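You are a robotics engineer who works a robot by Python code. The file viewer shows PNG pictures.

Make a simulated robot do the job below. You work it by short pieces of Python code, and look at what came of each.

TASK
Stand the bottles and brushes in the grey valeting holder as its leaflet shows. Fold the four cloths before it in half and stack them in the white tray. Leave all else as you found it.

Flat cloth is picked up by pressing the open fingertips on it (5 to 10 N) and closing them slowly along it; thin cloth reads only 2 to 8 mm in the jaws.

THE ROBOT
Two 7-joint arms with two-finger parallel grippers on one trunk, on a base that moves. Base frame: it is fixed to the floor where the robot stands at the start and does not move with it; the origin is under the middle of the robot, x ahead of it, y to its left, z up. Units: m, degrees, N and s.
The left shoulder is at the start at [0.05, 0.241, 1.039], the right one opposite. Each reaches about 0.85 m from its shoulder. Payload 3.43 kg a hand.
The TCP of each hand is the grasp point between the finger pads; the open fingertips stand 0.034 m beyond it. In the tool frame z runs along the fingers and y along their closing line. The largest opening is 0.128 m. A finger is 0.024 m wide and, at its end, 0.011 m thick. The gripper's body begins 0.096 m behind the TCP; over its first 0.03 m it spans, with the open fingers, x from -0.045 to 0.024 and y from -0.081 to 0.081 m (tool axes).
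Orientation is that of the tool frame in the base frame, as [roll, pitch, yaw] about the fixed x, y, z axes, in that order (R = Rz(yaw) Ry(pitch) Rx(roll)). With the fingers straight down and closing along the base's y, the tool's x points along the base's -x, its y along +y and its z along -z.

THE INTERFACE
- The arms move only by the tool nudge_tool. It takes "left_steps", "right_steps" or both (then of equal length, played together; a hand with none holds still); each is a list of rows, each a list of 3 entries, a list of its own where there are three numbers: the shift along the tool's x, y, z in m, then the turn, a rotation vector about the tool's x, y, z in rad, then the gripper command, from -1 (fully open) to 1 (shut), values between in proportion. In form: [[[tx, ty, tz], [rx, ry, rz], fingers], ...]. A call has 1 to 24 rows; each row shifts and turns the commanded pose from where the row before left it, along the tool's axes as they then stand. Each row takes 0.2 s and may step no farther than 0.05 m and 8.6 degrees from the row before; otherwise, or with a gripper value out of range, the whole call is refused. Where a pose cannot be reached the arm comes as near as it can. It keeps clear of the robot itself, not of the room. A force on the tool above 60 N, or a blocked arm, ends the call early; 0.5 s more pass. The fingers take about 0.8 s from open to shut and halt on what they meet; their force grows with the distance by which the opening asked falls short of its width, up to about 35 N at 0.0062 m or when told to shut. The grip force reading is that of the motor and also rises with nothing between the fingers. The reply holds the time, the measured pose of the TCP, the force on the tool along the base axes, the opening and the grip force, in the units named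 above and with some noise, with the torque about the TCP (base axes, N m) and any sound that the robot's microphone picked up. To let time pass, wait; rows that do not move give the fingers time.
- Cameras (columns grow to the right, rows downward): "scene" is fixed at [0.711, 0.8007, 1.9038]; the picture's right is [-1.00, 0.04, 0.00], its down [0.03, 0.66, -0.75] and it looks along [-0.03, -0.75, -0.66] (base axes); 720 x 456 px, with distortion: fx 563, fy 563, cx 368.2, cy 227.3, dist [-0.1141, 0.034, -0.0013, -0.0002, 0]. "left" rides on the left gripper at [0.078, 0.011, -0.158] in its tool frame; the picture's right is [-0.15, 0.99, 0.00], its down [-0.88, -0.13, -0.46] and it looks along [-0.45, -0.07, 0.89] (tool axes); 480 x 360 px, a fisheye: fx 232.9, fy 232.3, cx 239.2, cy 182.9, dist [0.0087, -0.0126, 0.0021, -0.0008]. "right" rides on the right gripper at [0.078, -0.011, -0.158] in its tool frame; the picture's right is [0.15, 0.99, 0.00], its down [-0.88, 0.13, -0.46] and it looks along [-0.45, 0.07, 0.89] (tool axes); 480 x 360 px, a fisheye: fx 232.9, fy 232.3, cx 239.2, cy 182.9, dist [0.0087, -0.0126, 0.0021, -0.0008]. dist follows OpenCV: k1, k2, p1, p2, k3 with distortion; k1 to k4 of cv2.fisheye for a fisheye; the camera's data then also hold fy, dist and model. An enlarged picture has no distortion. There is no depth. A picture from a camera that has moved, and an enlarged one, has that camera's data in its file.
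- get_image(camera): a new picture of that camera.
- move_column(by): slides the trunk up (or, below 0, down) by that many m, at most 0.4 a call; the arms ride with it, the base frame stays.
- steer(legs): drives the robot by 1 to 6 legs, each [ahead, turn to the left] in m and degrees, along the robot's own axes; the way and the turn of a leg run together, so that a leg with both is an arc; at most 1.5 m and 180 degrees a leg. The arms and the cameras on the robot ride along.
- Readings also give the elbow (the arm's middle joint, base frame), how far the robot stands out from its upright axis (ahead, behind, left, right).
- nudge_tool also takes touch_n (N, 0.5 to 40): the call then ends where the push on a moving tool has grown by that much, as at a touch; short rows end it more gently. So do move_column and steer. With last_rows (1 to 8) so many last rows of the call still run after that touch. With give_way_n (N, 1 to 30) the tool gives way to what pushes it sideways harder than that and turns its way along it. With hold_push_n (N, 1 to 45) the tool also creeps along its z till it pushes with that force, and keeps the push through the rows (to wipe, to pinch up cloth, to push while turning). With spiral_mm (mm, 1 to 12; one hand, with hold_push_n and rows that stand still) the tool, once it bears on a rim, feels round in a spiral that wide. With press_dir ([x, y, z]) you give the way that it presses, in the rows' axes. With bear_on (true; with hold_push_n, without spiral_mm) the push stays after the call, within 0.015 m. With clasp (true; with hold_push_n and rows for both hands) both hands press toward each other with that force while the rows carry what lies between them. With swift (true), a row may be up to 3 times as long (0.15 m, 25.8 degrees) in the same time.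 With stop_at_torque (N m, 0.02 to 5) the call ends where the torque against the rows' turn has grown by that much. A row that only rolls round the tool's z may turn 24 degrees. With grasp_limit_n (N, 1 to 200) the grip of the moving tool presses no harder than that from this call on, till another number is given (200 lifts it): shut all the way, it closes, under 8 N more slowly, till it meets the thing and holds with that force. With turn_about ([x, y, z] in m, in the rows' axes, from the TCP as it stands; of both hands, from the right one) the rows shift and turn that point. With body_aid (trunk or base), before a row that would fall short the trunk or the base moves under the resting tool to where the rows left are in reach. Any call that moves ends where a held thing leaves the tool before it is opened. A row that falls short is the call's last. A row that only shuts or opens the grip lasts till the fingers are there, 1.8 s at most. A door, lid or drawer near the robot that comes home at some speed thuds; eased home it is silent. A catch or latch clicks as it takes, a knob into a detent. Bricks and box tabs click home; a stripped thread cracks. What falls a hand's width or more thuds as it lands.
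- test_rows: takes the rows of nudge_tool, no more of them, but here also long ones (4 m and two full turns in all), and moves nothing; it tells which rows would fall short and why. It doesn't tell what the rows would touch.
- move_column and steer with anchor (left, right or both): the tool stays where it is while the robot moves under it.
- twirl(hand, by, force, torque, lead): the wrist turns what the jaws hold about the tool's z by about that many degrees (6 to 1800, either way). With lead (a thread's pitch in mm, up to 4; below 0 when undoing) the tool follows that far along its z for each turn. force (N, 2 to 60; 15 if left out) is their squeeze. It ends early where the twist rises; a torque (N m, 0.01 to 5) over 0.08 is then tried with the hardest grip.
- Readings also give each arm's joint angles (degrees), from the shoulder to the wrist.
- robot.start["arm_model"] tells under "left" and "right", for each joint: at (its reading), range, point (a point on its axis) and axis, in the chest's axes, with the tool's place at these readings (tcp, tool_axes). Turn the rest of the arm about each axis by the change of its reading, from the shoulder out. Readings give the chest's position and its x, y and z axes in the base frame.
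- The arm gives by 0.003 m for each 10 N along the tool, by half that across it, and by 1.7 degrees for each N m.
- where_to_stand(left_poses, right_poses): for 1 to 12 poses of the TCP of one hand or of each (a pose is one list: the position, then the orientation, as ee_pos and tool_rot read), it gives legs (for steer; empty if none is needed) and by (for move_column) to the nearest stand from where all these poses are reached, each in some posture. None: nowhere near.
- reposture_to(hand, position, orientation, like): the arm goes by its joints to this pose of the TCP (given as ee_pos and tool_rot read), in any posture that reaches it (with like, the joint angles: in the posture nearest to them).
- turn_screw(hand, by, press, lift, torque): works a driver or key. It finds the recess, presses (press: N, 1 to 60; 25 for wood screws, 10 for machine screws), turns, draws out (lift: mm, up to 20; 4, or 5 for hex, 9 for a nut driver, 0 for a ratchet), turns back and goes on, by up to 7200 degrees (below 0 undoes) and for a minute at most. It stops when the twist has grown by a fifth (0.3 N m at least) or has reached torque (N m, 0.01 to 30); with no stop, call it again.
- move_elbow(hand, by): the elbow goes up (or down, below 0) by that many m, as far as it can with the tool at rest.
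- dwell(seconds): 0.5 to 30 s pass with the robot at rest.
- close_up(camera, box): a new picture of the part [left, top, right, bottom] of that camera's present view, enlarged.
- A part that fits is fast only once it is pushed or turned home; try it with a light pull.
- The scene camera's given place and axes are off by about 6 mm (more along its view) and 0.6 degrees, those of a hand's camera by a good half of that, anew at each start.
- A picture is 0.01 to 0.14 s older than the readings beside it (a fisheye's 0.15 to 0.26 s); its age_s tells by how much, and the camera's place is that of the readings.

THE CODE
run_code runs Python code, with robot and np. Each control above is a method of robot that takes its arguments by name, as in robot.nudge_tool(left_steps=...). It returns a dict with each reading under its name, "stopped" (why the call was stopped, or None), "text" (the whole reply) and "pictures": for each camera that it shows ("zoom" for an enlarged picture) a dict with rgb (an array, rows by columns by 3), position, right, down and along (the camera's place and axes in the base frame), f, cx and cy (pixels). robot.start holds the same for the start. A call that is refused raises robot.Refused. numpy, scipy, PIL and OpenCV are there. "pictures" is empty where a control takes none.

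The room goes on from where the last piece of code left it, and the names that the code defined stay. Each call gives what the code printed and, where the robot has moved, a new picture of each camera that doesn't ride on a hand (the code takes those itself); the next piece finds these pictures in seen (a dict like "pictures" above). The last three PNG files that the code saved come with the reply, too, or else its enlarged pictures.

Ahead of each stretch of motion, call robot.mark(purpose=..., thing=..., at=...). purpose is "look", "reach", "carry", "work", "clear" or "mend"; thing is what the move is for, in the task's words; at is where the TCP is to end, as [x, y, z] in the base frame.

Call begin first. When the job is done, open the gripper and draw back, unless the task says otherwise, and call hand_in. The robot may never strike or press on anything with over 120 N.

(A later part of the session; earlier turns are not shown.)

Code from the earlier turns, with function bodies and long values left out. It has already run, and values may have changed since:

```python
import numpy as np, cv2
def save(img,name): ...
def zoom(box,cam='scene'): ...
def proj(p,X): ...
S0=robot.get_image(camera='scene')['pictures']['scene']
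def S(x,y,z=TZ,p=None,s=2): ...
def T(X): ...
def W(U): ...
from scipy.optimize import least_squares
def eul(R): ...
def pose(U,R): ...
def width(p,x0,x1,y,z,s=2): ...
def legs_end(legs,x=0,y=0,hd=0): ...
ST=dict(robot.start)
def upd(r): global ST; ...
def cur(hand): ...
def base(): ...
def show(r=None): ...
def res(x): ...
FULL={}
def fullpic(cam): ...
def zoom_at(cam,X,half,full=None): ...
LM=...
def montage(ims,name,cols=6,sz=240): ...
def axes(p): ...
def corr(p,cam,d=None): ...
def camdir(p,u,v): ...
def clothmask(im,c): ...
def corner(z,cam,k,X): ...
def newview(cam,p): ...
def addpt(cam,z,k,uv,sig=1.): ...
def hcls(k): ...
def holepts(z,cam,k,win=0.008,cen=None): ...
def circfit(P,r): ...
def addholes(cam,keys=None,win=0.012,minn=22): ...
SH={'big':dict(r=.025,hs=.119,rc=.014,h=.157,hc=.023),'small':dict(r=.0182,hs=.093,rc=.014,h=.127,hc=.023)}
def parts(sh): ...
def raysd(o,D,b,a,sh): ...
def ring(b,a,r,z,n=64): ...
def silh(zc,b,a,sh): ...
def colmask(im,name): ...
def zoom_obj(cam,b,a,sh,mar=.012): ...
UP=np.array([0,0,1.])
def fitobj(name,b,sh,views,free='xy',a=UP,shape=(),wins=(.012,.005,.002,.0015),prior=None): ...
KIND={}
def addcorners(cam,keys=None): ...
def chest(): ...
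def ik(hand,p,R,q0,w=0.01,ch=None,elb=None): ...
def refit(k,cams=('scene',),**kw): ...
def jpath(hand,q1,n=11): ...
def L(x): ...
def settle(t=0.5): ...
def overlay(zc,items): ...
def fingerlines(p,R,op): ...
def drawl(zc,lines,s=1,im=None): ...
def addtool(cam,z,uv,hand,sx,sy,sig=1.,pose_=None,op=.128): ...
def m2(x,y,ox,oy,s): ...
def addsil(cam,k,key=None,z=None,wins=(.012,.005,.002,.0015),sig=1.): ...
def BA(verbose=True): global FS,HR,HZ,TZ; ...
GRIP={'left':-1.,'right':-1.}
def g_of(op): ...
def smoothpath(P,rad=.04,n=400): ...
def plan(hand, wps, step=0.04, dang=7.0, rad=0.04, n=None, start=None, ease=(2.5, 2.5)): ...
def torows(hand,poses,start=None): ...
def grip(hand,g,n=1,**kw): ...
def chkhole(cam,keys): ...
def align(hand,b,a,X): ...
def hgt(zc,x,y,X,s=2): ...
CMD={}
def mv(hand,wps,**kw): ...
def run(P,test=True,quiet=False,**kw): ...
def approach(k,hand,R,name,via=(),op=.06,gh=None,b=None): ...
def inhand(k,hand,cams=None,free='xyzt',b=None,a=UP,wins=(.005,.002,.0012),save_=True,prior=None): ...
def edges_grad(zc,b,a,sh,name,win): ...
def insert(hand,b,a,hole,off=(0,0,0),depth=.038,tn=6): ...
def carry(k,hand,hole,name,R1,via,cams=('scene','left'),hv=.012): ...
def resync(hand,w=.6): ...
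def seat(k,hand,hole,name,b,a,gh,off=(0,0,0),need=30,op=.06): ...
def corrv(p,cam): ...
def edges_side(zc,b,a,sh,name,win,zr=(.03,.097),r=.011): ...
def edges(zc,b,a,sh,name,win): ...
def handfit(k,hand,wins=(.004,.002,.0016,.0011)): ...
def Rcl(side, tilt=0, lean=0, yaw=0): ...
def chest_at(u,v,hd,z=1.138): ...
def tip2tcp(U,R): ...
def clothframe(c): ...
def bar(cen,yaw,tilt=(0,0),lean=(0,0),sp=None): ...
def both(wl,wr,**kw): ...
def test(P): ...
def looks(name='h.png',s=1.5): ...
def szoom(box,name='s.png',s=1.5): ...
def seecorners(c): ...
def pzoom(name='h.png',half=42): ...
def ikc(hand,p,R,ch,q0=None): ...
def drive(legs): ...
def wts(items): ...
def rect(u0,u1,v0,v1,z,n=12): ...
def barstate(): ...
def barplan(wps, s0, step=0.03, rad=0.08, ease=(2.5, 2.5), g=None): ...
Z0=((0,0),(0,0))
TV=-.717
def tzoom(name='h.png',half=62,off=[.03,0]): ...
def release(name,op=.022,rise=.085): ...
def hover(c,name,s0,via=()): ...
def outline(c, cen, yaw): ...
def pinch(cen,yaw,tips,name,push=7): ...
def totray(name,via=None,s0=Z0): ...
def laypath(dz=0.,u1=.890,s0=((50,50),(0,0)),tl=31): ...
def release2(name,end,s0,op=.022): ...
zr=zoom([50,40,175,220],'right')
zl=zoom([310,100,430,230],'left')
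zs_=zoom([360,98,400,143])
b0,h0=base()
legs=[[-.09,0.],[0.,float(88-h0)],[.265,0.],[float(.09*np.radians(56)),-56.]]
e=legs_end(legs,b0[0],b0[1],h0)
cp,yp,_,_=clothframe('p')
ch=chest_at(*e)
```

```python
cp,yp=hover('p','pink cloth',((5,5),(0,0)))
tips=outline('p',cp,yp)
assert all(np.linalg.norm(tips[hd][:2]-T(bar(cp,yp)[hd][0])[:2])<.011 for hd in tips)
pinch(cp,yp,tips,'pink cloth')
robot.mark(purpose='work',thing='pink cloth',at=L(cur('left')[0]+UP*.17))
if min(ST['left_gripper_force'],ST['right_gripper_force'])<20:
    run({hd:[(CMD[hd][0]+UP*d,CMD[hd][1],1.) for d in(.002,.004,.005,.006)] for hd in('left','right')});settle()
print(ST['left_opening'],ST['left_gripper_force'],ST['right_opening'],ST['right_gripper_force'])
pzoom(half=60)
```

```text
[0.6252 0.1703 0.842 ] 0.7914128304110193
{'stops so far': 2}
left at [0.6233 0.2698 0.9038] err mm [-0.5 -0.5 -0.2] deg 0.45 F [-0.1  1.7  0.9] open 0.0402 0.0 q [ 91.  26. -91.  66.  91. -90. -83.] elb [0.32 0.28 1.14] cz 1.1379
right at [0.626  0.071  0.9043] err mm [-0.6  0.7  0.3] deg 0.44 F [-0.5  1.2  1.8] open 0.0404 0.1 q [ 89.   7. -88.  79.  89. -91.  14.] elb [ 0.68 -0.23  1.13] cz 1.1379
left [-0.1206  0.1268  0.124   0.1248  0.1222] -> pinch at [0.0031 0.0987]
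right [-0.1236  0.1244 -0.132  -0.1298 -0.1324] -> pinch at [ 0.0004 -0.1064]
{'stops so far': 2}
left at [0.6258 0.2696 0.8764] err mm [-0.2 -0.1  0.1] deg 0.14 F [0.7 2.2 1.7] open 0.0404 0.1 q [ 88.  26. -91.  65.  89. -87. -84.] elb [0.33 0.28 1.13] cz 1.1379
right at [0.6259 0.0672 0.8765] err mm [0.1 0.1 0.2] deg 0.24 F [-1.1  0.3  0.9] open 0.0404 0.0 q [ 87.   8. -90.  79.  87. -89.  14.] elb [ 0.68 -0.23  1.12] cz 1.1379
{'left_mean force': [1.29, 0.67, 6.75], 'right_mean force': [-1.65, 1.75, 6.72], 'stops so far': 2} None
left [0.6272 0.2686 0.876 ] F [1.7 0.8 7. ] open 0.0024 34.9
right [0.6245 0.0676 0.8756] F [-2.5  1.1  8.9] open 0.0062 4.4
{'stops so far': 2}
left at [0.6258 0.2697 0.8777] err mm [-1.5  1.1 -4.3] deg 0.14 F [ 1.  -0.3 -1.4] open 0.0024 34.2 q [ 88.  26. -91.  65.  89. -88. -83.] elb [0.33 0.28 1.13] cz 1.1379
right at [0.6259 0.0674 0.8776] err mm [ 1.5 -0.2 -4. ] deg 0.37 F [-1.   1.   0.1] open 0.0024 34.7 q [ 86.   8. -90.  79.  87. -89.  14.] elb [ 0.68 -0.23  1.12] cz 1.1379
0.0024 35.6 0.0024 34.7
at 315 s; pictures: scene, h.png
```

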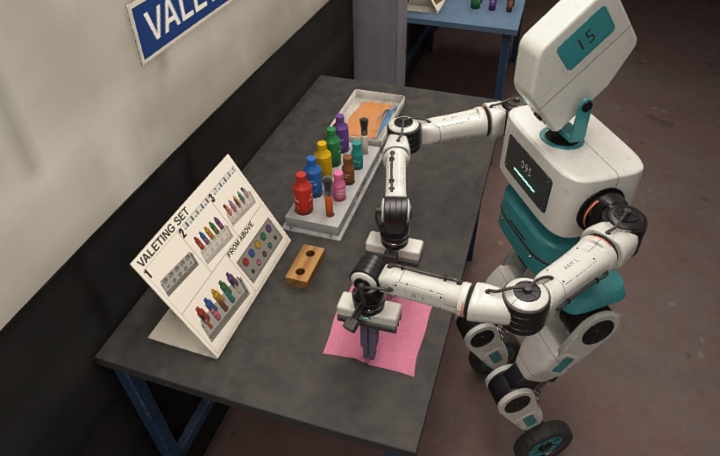

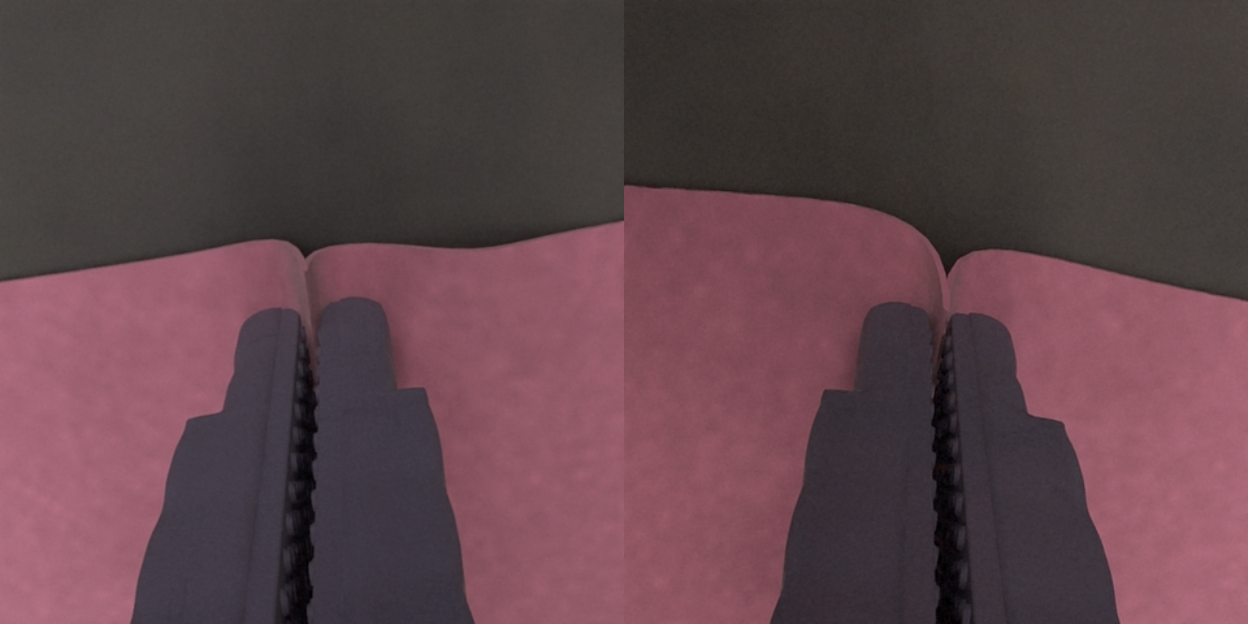

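```python
c0,y0,_=barstate();b0,h0=base()
cen=[b0[0]+.45*np.cos(np.radians(h0)),b0[1]+.45*np.sin(np.radians(h0)),1.025]
PP=barplan([([c0[0],c0[1],1.025],y0,(0,0),(0,0)),(cen,h0-3,(6,6),(0,0))],Z0,step=.032,rad=.045,ease=(3,3))
robot.mark(purpose='work',thing='pink cloth',at=L(PP['left'][-1][0]))
run(PP)
for hd in CMD: resync(hd,.3)
def mk(x): return [[-.09*np.radians(88-h0),88-h0],[-x[0],0.],[0.,-95.5],[x[1],0.]]
x=least_squares(lambda x:np.array(legs_end(mk(x),b0[0],b0[1],h0)[:2])-[.279,-.553],[.26,.09]).x
legs=[L(l) for l in mk(x)];print(legs)
robot.mark(purpose='carry',thing='pink cloth',at=L(bar([.89,TV,.875],0,(31,31))['left'][0]))
drive(legs);looks()
```

```text
{'stops so far': 2}
left at [0.5624 0.1267 1.0591] err mm [0.2 0.  0.3] deg 0.23 F [ 0.8  2.2 -1.2] open 0.0022 34.8 q [ 107.   28.  -83.   98.  101. -101.  -22.] elb [0.3  0.28 1.22] cz 1.1375
right at [ 0.6627 -0.0465  1.0588] err mm [-0.  -0.3 -0. ] deg 0.32 F [-0.4  0.9 -0.3] open 0.0022 35.0 q [ 106.   29.  -82.  100.  102. -102.  -14.] elb [ 0.71 -0.34  1.22] cz 1.1375
[[-0.08616648788319174, 54.85528990191148], [-0.26502351329304696, 0.0], [0.0, -95.5], [0.09100624138468952, 0.0]]
cut None None
stopped None clock 327.9 base [ 0.2759 -0.5522  1.1375] -6.470630750023131
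left [ 0.7362 -0.5032  1.0583] pitch 84.1 yaw -7.9 F [1.2, -0.2, -1.2] M [0.14, 0.15, 0.21] open 0.0022 34.9 q [106.7, 28.6, -82.7, 97.6, 101.3, -100.8, -22.6] elb [ 0.635 -0.218  1.221]
right [ 0.7026 -0.7009  1.0582] pitch 84.1 yaw -10.5 F [0.2, 1.5, 0.9] M [-0.13, 0.04, -0.09] open 0.0024 35.4 q [106.4, 28.7, -81.8, 99.9, 101.5, -101.7, -14.0] elb [ 0.551  -0.9587  1.22  ]
at 329 s; pictures: scene, h.png
```

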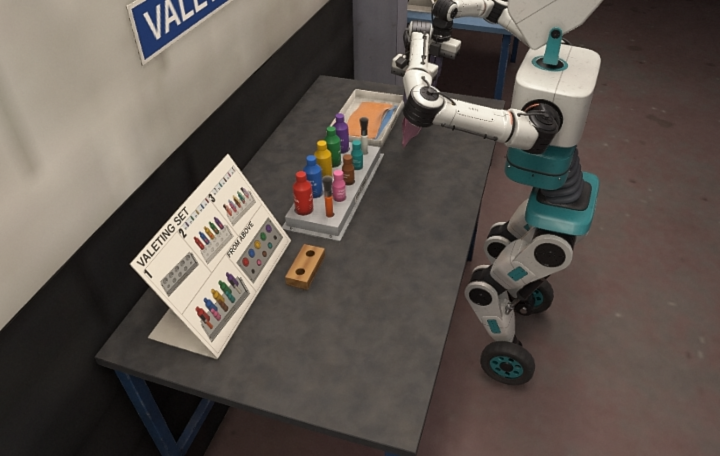

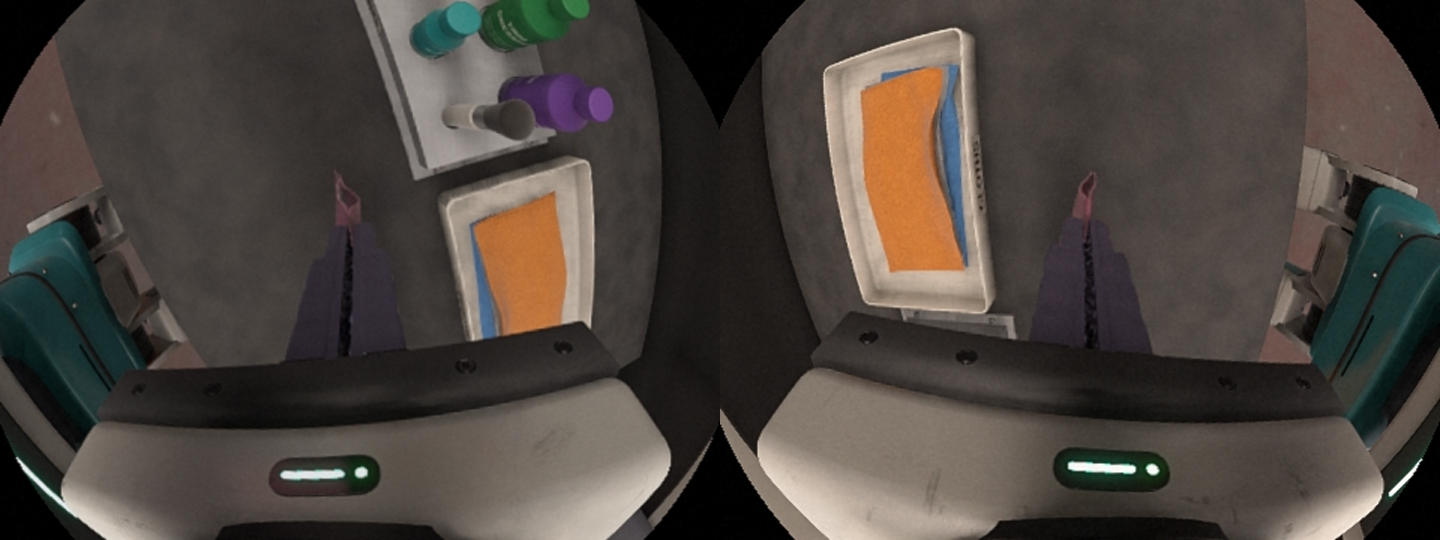

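```python
c0,y0,_=barstate()
PP=barplan([([.79,TV+.01,1.027],-1,(16,16),(0,0)),([1.06,TV,1.02],0,(50,50),(0,0)),([1.058,TV,.972],0,(50,50),(0,0))],((6,6),(0,0)),step=.034,rad=[.08,.03],ease=(3,3))
robot.mark(purpose='carry',thing='pink cloth',at=L(bar([.888,TV,.876],0,(36,36))['left'][0]))
run(PP);settle(.5)
for hd in CMD: resync(hd,.3)
looks('t.png')
assert min(ST['left_opening'],ST['right_opening'])>.0012
PP=laypath(dz=.019,u1=.886,tl=36)
run(PP);settle(.6)
zs=tzoom();z=szoom([315,70,420,155])
```

```text
{'stops so far': 2}
left at [ 1.0316 -0.6176  0.9931] err mm [-0.3 -0.6 -0.8] deg 0.62 F [-0.5  0.7  1.3] open 0.0022 34.8 q [  95.   -3. -101.   44.   57.  -59.  -24.] elb [ 0.65 -0.39  1.16] cz 1.1372
right at [ 1.0319 -0.8177  0.9931] err mm [-0.  -0.7 -0.8] deg 0.10 F [-1.2  0.5 -0.7] open 0.0024 35.7 q [ 89.  24. -86.  58.  60. -49. -53.] elb [ 0.58 -0.94  1.13] cz 1.1372
{'stops so far': 2}
left at [ 0.8656 -0.6172  0.9018] err mm [-0.4 -0.2 -0.7] deg 0.31 F [3.5 0.7 0.6] open 0.0022 35.0 q [  94.    8. -104.   84.   58.  -75.    1.] elb [ 0.66 -0.33  1.16] cz 1.1369
right at [ 0.8653 -0.8171  0.9024] err mm [-0.7 -0.1 -0.1] deg 0.59 F [ 0.3 -0.1 -0.8] open 0.0024 35.3 q [ 85.  44. -91.  98.  56. -63. -34.] elb [ 0.51 -1.02  1.12] cz 1.1369
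at 338 s; pictures: scene, t.png, h.png, s.png
```

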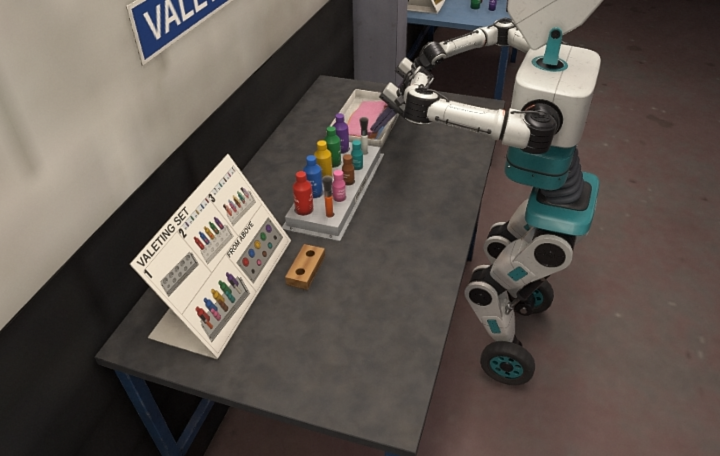

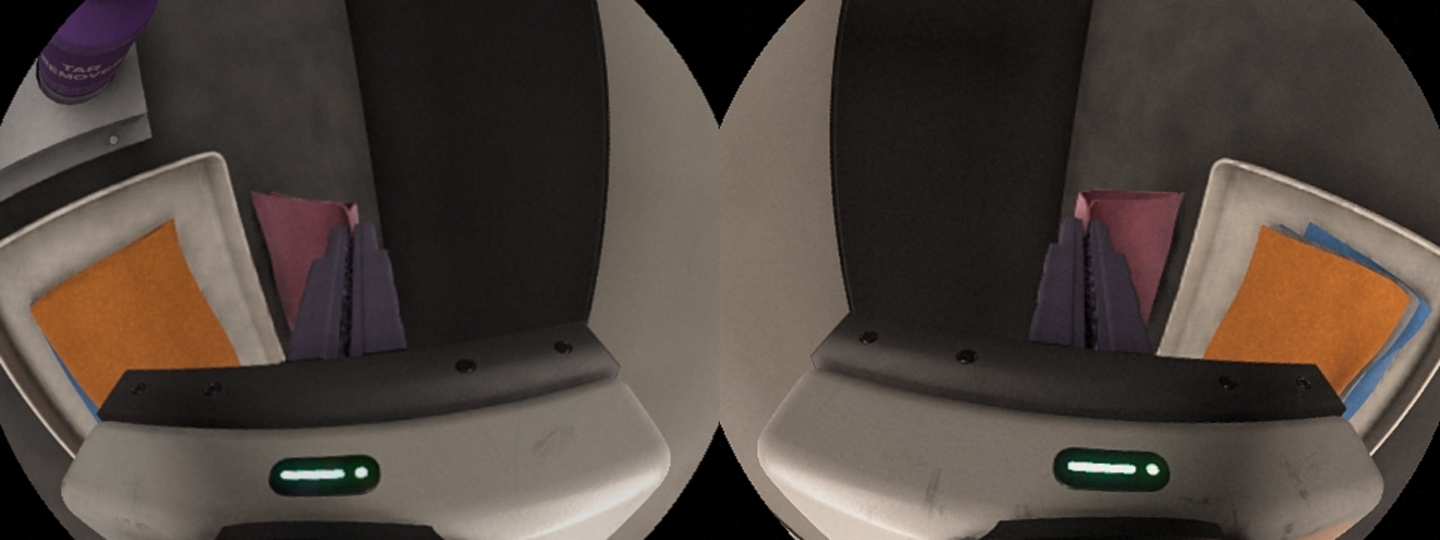

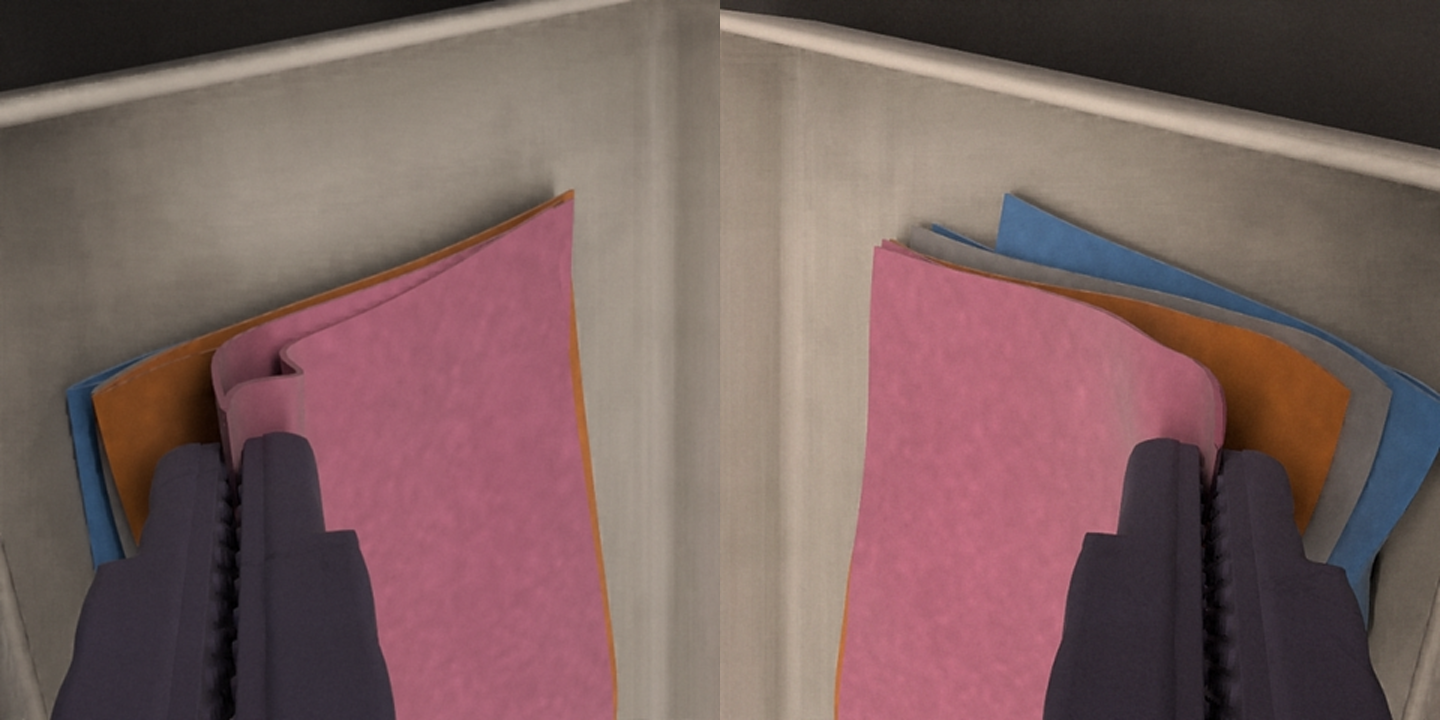

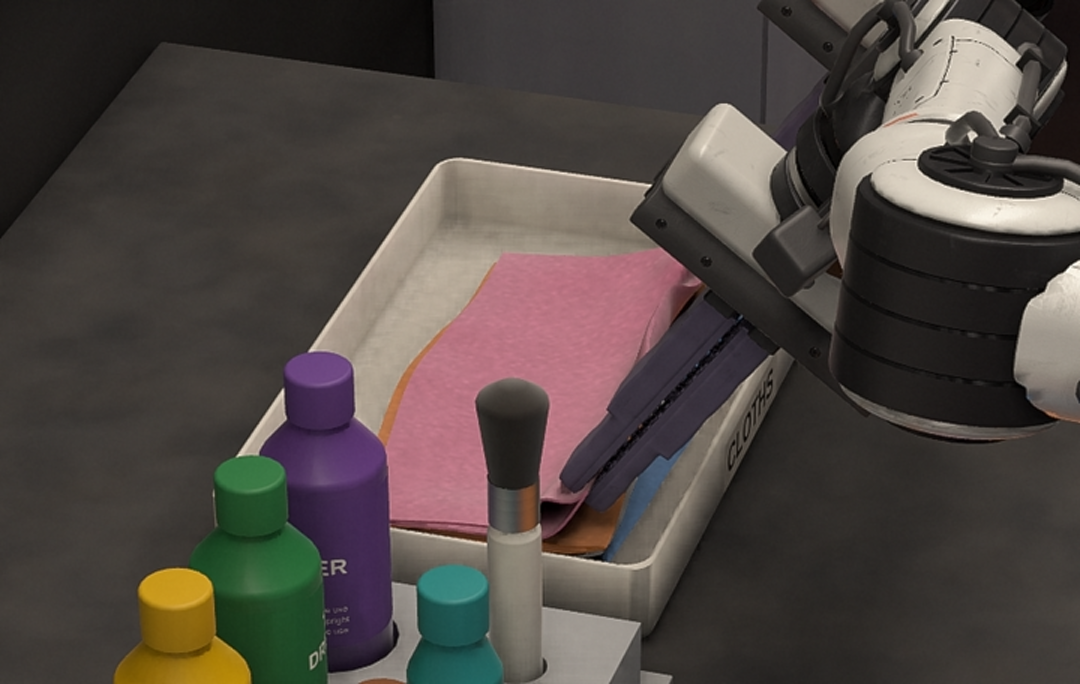

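```python
robot.mark(purpose='clear',thing='pink cloth',at=L(bar([.83,TV,.945],0,(28,28))['left'][0]))
rows=[[[0,0,0],[0,0,0],g_of(.022)]]
r=upd(robot.nudge_tool(left_steps=rows,right_steps=rows));print(ST['left_opening'],ST['right_opening'],r['stopped'])
for hd in CMD: GRIP[hd]=g_of(.022);resync(hd,.3)
c0,y0,_=barstate()
run(barplan([(c0+[-.04,0,.03],0,(34,34),(0,0)),([.825,TV,.945],0,(28,28),(0,0))],((36,36),(0,0)),step=.02,rad=.02,ease=(4,2)));settle(1.)
for hd in CMD: resync(hd,.3)
zs=tzoom(half=70);z=szoom([335,85,410,150])
```

```text
0.0224 0.0224 None
{'stops so far': 2}
left at [ 0.8096 -0.6163  0.9759] err mm [0.5 0.7 0.9] deg 0.23 F [-0.1  0.2 -2.2] open 0.0224 0.0 q [102.  10. -95.  90.  74. -85.  -2.] elb [ 0.66 -0.32  1.2 ] cz 1.1376
right at [ 0.809  -0.8164  0.9743] err mm [-0.   0.6 -0.7] deg 0.22 F [-0.8  0.1  0.1] open 0.0224 0.0 q [ 94.  48. -86. 105.  72. -78. -37.] elb [ 0.5  -1.04  1.15] cz 1.1376
at 342 s; pictures: scene, h.png, s.png
```

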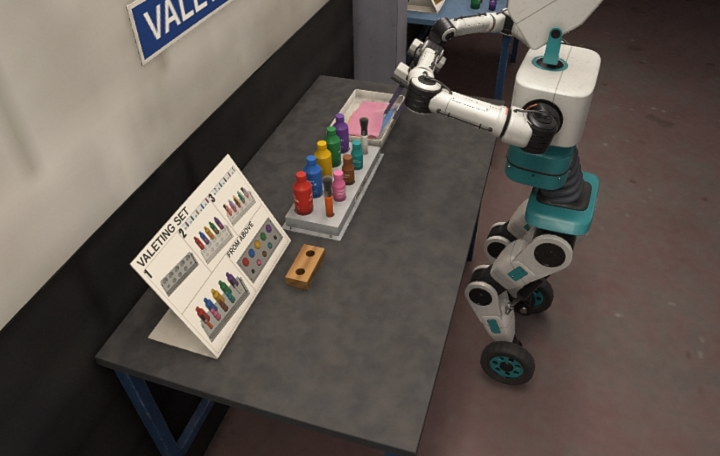

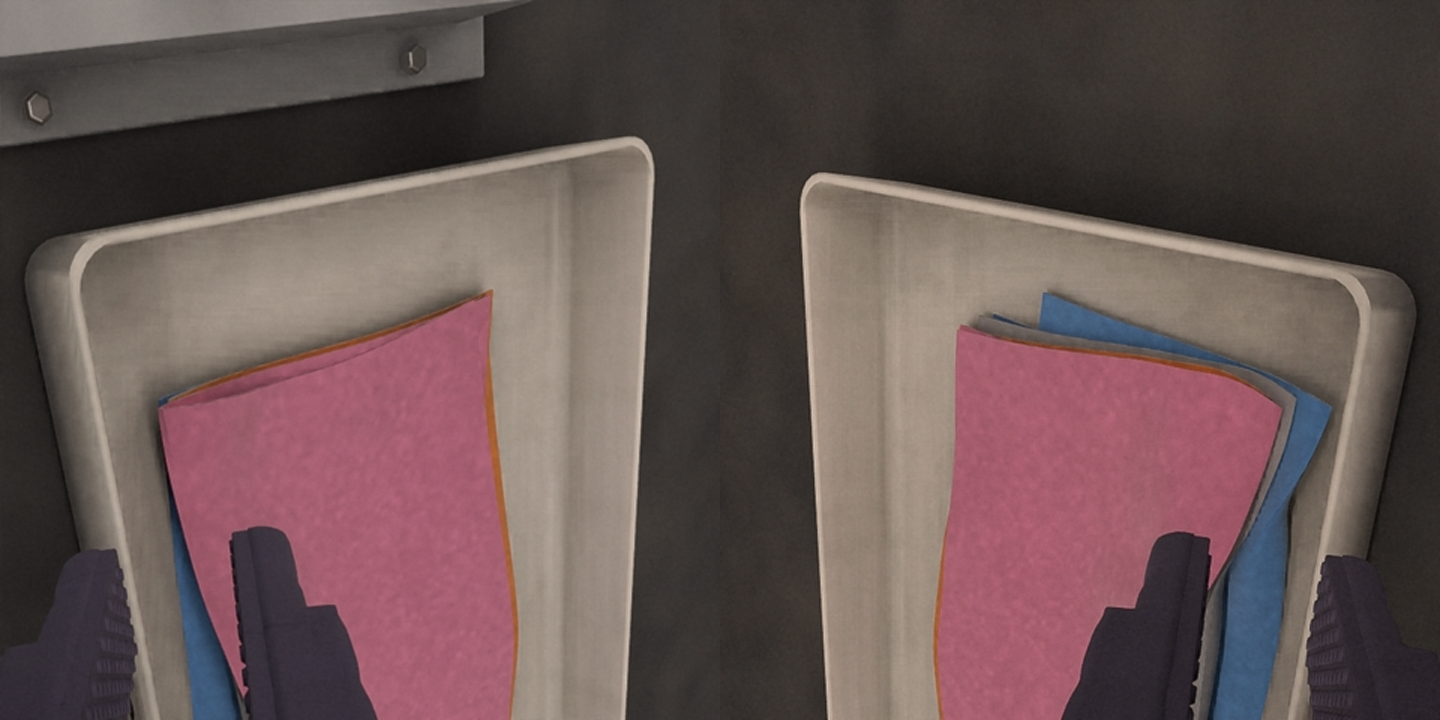

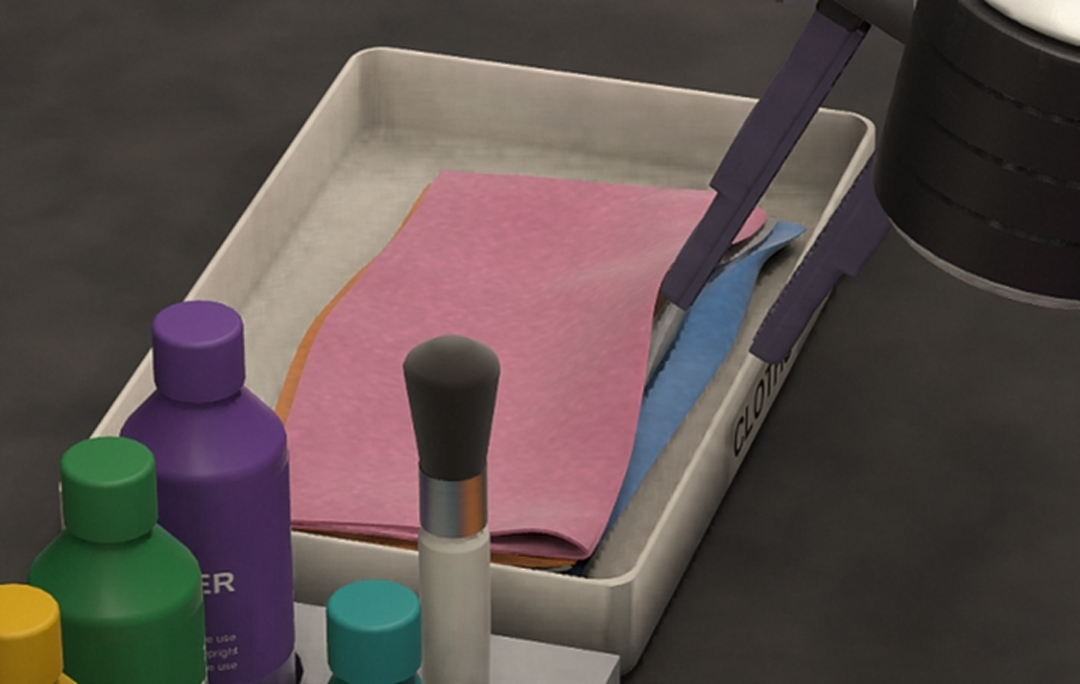

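```python
zc=corr(z,'scene')
polyL=np.array([(160,410),(168,470),(183,530),(205,600),(235,680)]);polyR=np.array([(1281,405),(1272,445),(1258,495),(1240,545),(1212,587)])-[720,0]
def dens(P): return np.concatenate([np.linspace(P[i],P[i+1],30) for i in range(len(P)-1)])
for x,y in[(590,555),(612,520),(630,480),(640,420),(648,360),(655,320),(663,283),(745,240),(766,220)]:
    best=None
    for hd,P in(('left',polyL),('right',polyR)):
        for zz in np.arange(.85,.91,.001):
            X=S(x,y,zz,zc,1.5);uv=(proj(zs[hd],X)+.5)*1.5-.5;d=np.linalg.norm(dens(P)-uv,axis=1).min()
            if best is None or d<best[0]: best=(round(d,1),hd,T(X).round(3))
    print((x,y),best)
looks()
```

```text
(590, 555) (np.float64(6.0), 'left', array([ 0.868, -0.61 ,  0.85 ]))
(612, 520) (np.float64(8.3), 'left', array([ 0.861, -0.613,  0.863]))
(630, 480) (np.float64(4.6), 'left', array([ 0.853, -0.607,  0.883]))
(640, 420) (np.float64(0.1), 'left', array([ 0.864, -0.654,  0.877]))
(648, 360) (np.float64(11.1), 'left', array([ 0.866, -0.673,  0.889]))
(655, 320) (np.float64(31.2), 'left', array([ 0.862, -0.664,  0.91 ]))
(663, 283) (np.float64(27.7), 'right', array([ 0.89 , -0.777,  0.858]))
(745, 240) (np.float64(0.4), 'right', array([ 0.868, -0.806,  0.863]))
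(766, 220) (np.float64(0.2), 'right', array([ 0.867, -0.829,  0.859]))
at 342 s; pictures: h.png
```

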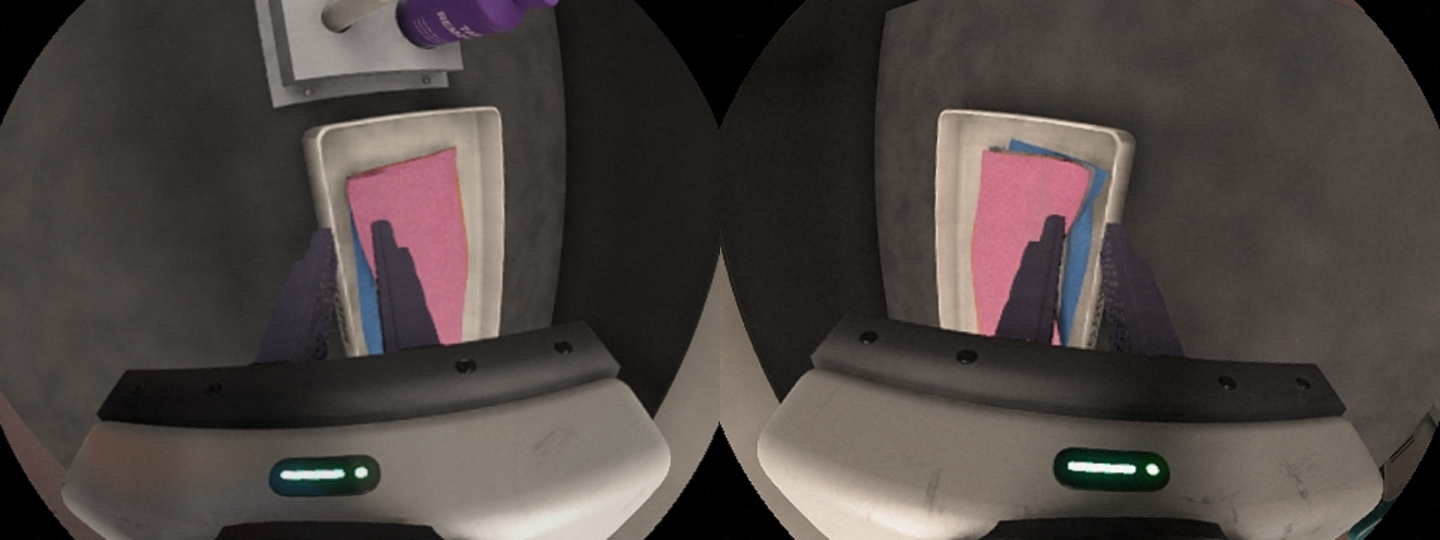

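```python
Rl=Rcl(1,5,0,-8);pl=tip2tcp([.72,-.52,.97],Rl);Rr_=Rcl(-1,12);pr_=tip2tcp([.9,-.745,.912],Rr_)
robot.mark(purpose='work',thing='stack of cloths',at=L(tip2tcp([.886,-.745,.866],Rr_)))
run(both([(pl,Rl,None)],[(pr_,Rr_,g_of(.012))],step=.03));settle(.6)
for hd in CMD: resync(hd,.3)
fullpic('left');fullpic('right')
zl=zoom([310,100,440,245],'left');zr=zoom_at('right',W([.9,-.76,.87]),75,corr(FULL['right'],'right'))
save(np.concatenate([cv2.resize(q['rgb'],None,fx=1.5,fy=1.5,interpolation=cv2.INTER_CUBIC) for q in(zl,zr)],1),'h.png')
z=szoom([335,85,410,150])
```

```text
{'stops so far': 2}
left at [ 0.7167 -0.5195  1.0041] err mm [-0.4  0.1  0.2] deg 0.13 F [ 0.8  0.1 -0.8] open 0.0224 0.1 q [102.  28. -86. 103.  98. -95. -15.] elb [ 0.64 -0.22  1.2 ] cz 1.1379
right at [ 0.8929 -0.7449  0.9451] err mm [-0.1  0.1 -0.2] deg 0.13 F [-0.6  0.2  0.8] open 0.0124 0.0 q [ 93.  17. -87.  60.  84. -84. -54.] elb [ 0.59 -0.9   1.15] cz 1.1379
at 344 s; pictures: scene, h.png, s.png
```

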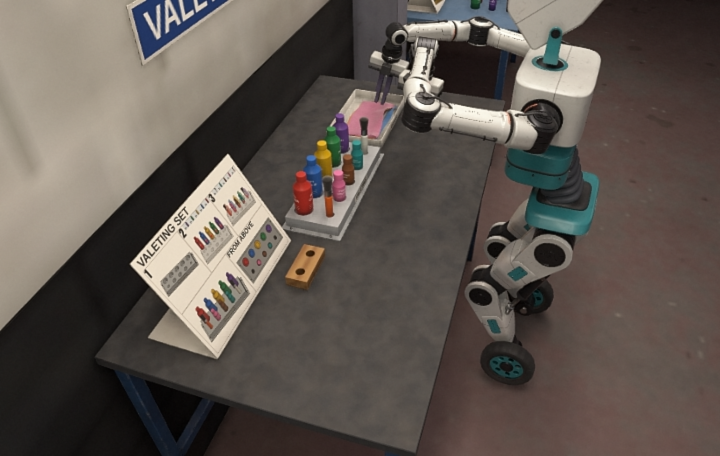

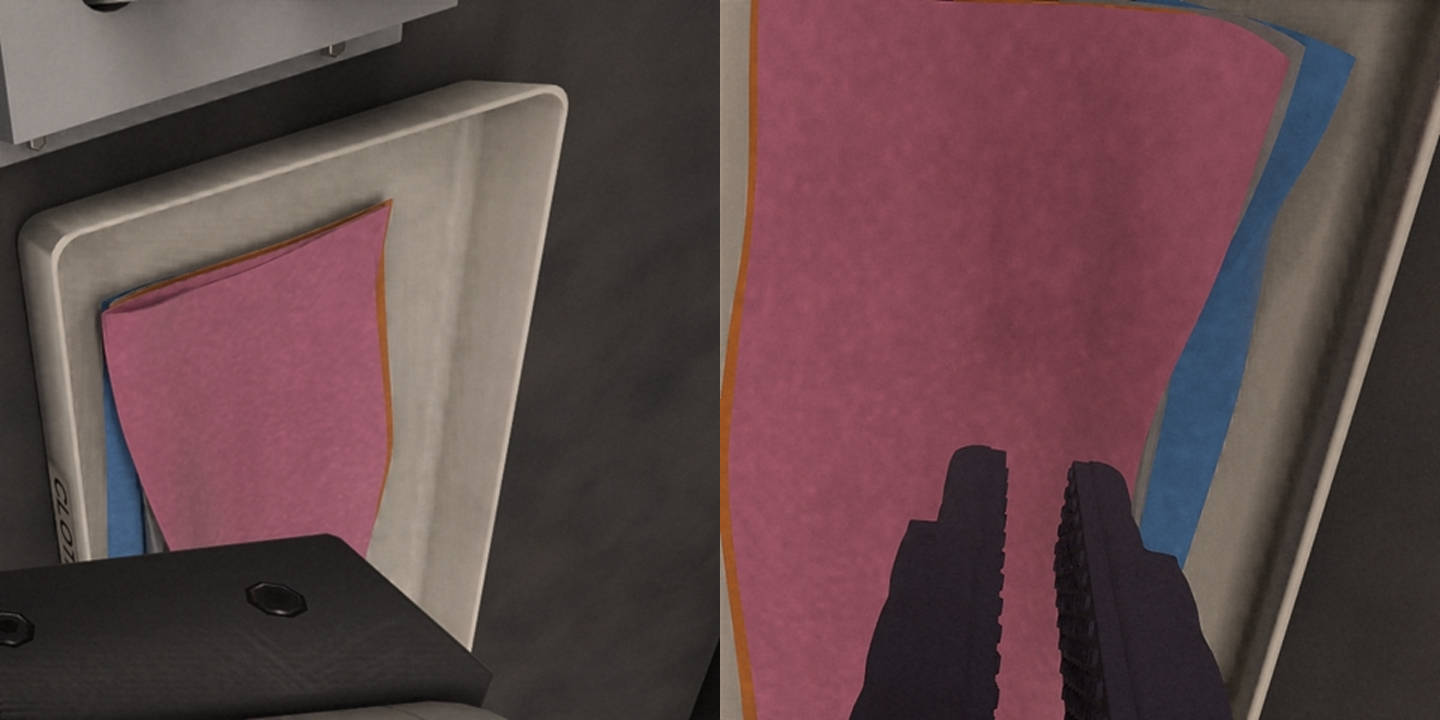

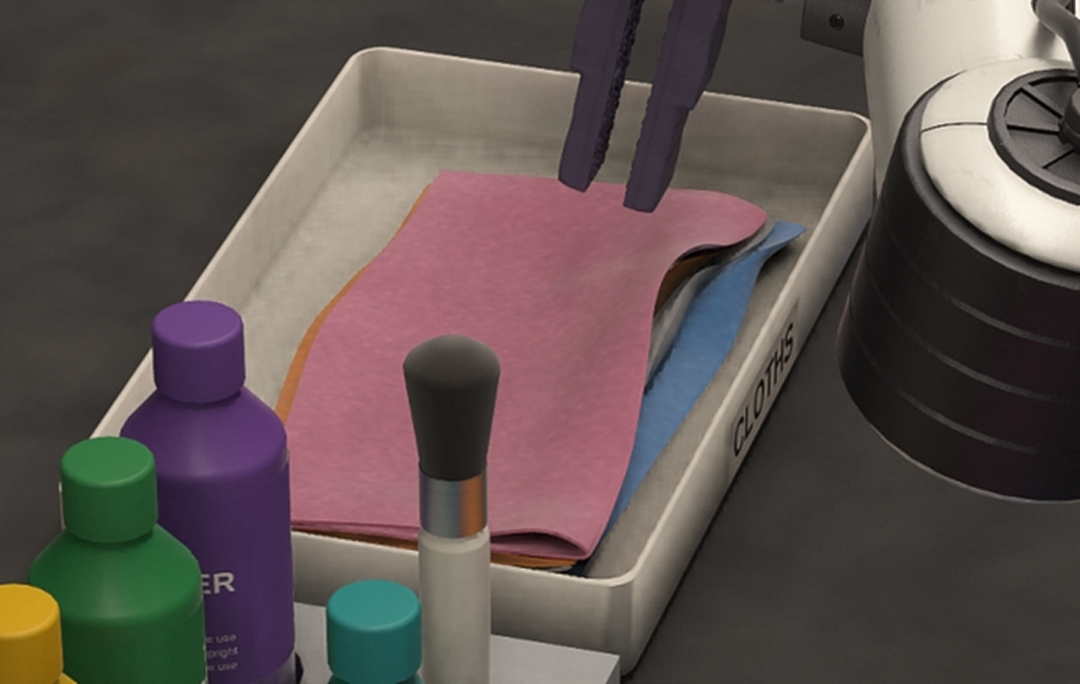

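```python
zc=corr(z,'scene');zrc=corr(zr,'right');P=np.array([(1287,58),(1262,150),(1228,250),(1195,330),(1168,385),(1148,435),(1135,490)])-[720,0]
for x,y in[(650,350),(655,320),(661,285),(680,255),(700,247),(745,240),(766,220)]:
    best=min((round(np.linalg.norm(dens(P)-((proj(zrc,S(x,y,zz,zc,1.5))+.5)*1.5-.5),axis=1).min(),1),zz) for zz in np.arange(.85,.91,.001))
    print((x,y),best[0],T(S(x,y,best[1],zc,1.5)).round(3))
```

```text
(650, 350) 10.4 [ 0.883 -0.734  0.856]
(655, 320) 9.5 [ 0.882 -0.738  0.866]
(661, 285) 8.8 [ 0.882 -0.743  0.877]
(680, 255) 0.6 [ 0.879 -0.758  0.881]
(700, 247) 1.8 [ 0.876 -0.774  0.876]
(745, 240) 2.0 [ 0.869 -0.809  0.861]
(766, 220) 0.7 [ 0.868 -0.834  0.856]
at 344 s; pictures: none, as the robot has not moved
```

```python
robot.mark(purpose='work',thing='stack of cloths',at=L(tip2tcp([.884,-.745,.862],Rr_)))
r=run({'right':mv('right',[(tip2tcp([.897,-.745,.882],Rr_),Rr_,None),(tip2tcp([.884,-.745,.862],Rr_),None,None)],step=.008,rad=.008)},touch_n=5)
settle(.5);print(T(ST['right_contact_force']));z=szoom([335,85,410,150],'t.png')
resync('right',.3)
Re=Rcl(-1,5,0,-8);pe=tip2tcp([.70,-.79,.97],Re)
robot.mark(purpose='clear',thing='stack of cloths',at=L(pe))
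p,R=CMD['right']
run({'right':mv('right',[(p+UP*.085,R,None),(pe,Re,None)],step=.03,rad=.04,ease=(4,2.5))});settle(1.)
fullpic('left');fullpic('right')
zl=zoom([310,100,440,245],'left');zr=zoom([50,40,190,240],'right')
save(np.concatenate([cv2.resize(q['rgb'],None,fx=1.5,fy=1.5,interpolation=cv2.INTER_CUBIC) for q in(zl,zr)],1),'h.png')
z=szoom([335,85,410,150])
```

```text
{'stops so far': 2}
right at [ 0.8772 -0.745   0.8953] err mm [ 0.3 -0.   0. ] deg 0.24 F [0.9 1.8 2.2] open 0.0124 0.0 q [ 88.  21. -89.  67.  80. -80. -50.] elb [ 0.58 -0.92  1.13] cz 1.1379
[1.0963 1.6728 1.9   ]
{'stops so far': 2}
right at [ 0.6963 -0.7894  1.0042] err mm [-0.8  0.2  0.3] deg 0.21 F [0.  0.2 0.7] open 0.0124 0.0 q [100.  45. -83. 108.  96. -99. -25.] elb [ 0.5  -1.03  1.18] cz 1.1381
at 351 s; pictures: scene, t.png, h.png, s.png
```

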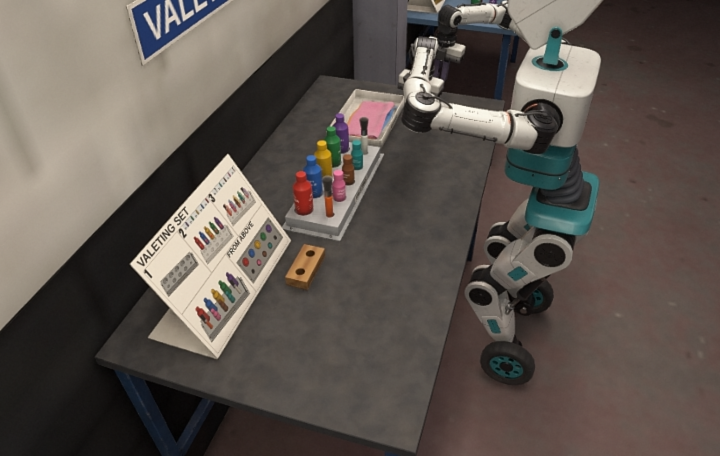

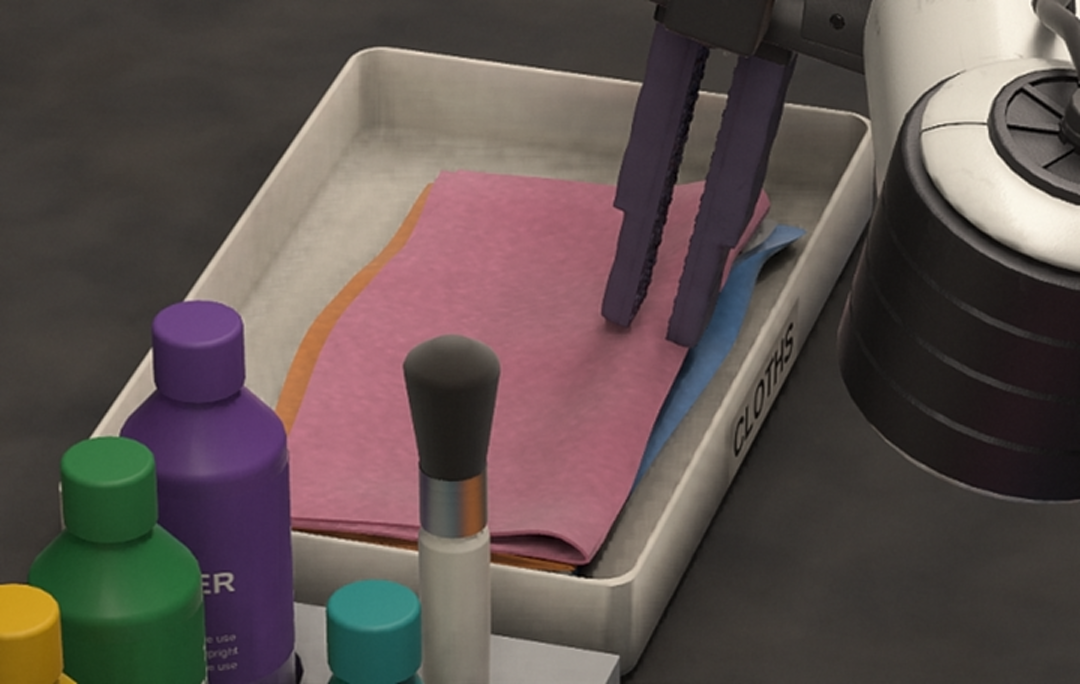

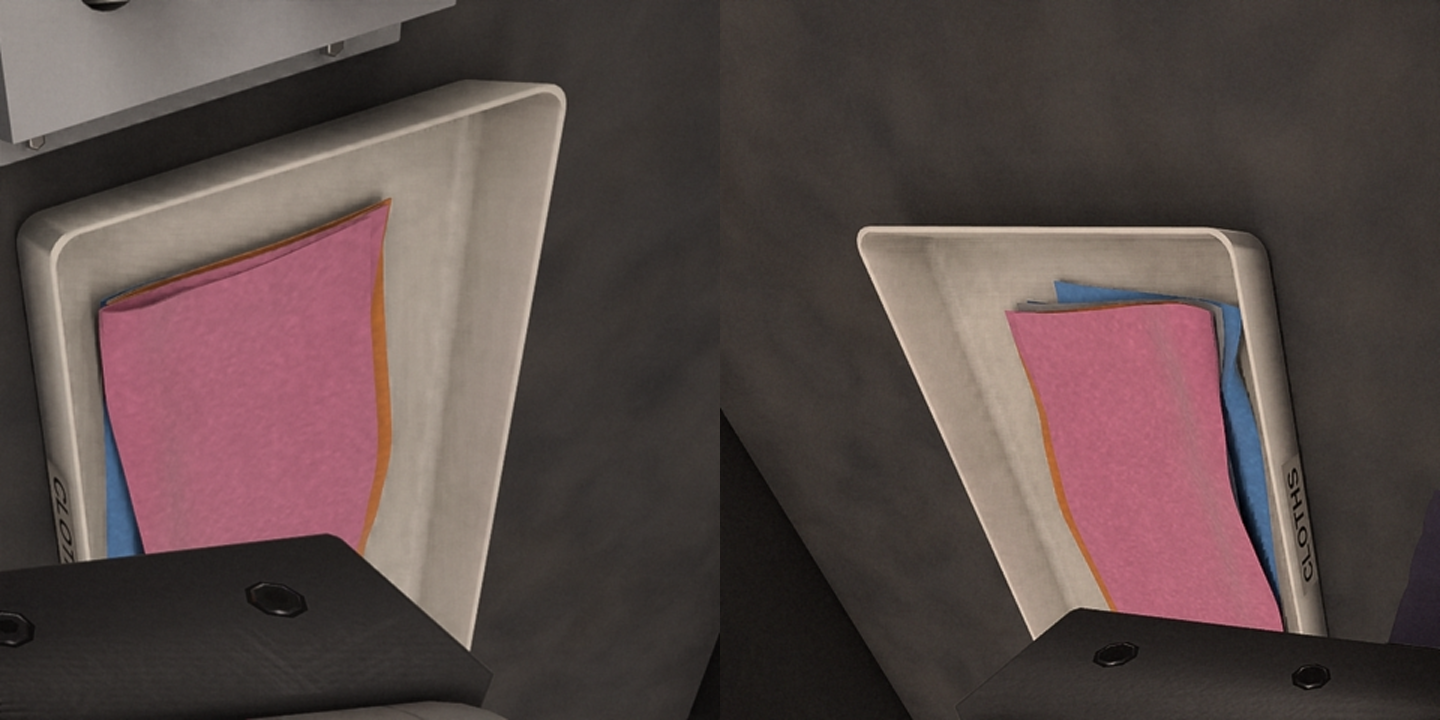

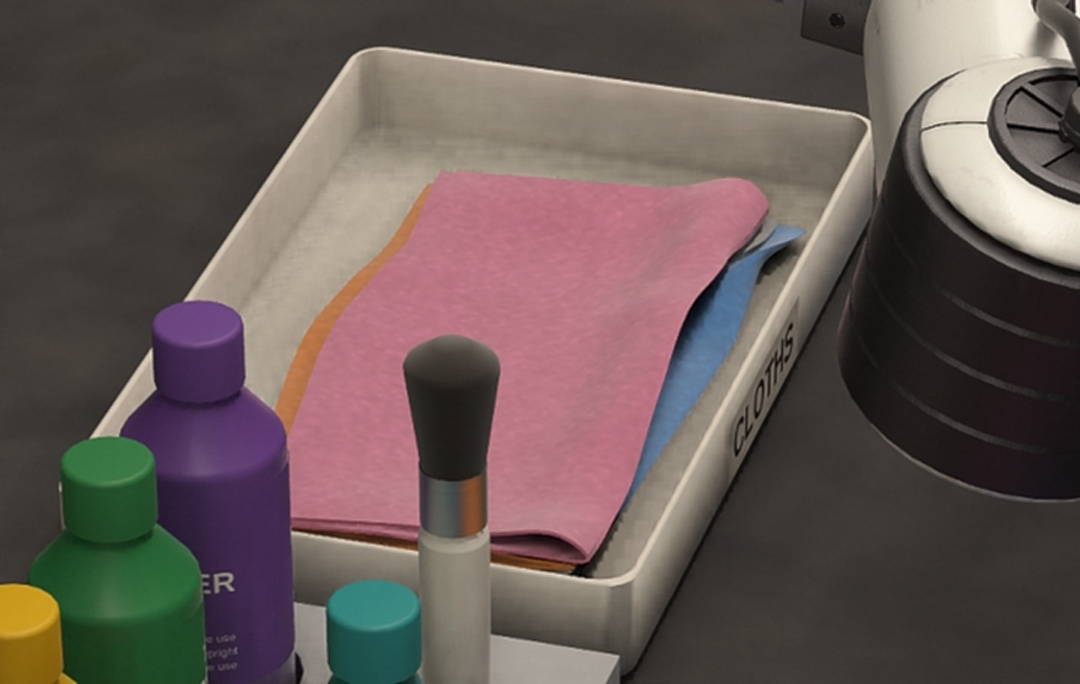

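```python
for hd in CMD: resync(hd,.3)
tg={hd:CMD[hd][0]+W([-.05,0,.04]) for hd in CMD}
robot.mark(purpose='clear',thing='stack of cloths',at=L(tg['right']))
run(both([(tg['left'],None,-1.)],[(tg['right'],None,-1.)],step=.02));settle(2.)
fullpic('scene');fullpic('left')
z=zoom([270,100,400,245]);zc=corr(z,'scene')
SEAT=dict(red='B0',blue='B1',yellow='B2',green='B3',purple='B4',orange='F0',pink='F1',brown='F2',teal='F3',white='F4')
for k,hh in SEAT.items():
    if KIND[k]!='brush':
        b0=LM[hh]-UP*.0335;sh=SH[KIND[k]];zz=corr(zoom_obj('scene',b0,UP,sh),'scene')
        b,a,s,im,n,e=fitobj(k,b0,sh,[zz],free='xyz',wins=(.003,.002),prior=lambda b,a:(b-b0)[:2]*3);print(k,hh,'off seat mm',(T(b-b0)*1e3).round(1),n)
save(cv2.resize(z['rgb'],None,fx=2,fy=2,interpolation=cv2.INTER_CUBIC),'s.png')
s=FULL['scene'];save(cv2.resize(((s['rgb'].astype(int)+S0['rgb'])//2).astype(np.uint8),None,fx=2,fy=2),'t.png');looks()
print(ST['left_opening'],ST['right_opening'])
```

```text
{'stops so far': 2}
left at [ 0.6675 -0.5194  1.0441] err mm [0.5 0.4 0. ] deg 0.26 F [ 2.9  0.9 -1.6] open 0.128 0.0 q [107.  28. -82. 110. 105. -99.  -7.] elb [ 0.64 -0.22  1.22] cz 1.138
right at [ 0.6468 -0.7892  1.0444] err mm [ 0.1 -0.1  0.5] deg 0.25 F [-0.5  0.4  0.6] open 0.1276 0.1 q [ 104.   48.  -78.  116.  103. -104.  -18.] elb [ 0.49 -1.04  1.2 ] cz 1.138
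red B0 off seat mm [-1.2 -0.4  0.2] [77]
blue B1 off seat mm [0.8 0.3 0.4] [57]
yellow B2 off seat mm [-0.3 -0.1 -0.3] [58]
green B3 off seat mm [0.2 0.1 0.6] [44]
purple B4 off seat mm [1.1 0.4 0.8] [57]
pink F1 off seat mm [0.8 0.3 0.2] [75]
brown F2 off seat mm [0.3 0.1 1.2] [58]
teal F3 off seat mm [-1.  -0.3  0.7] [55]
0.128 0.1276
at 355 s; pictures: scene, s.png, t.png, h.png
```

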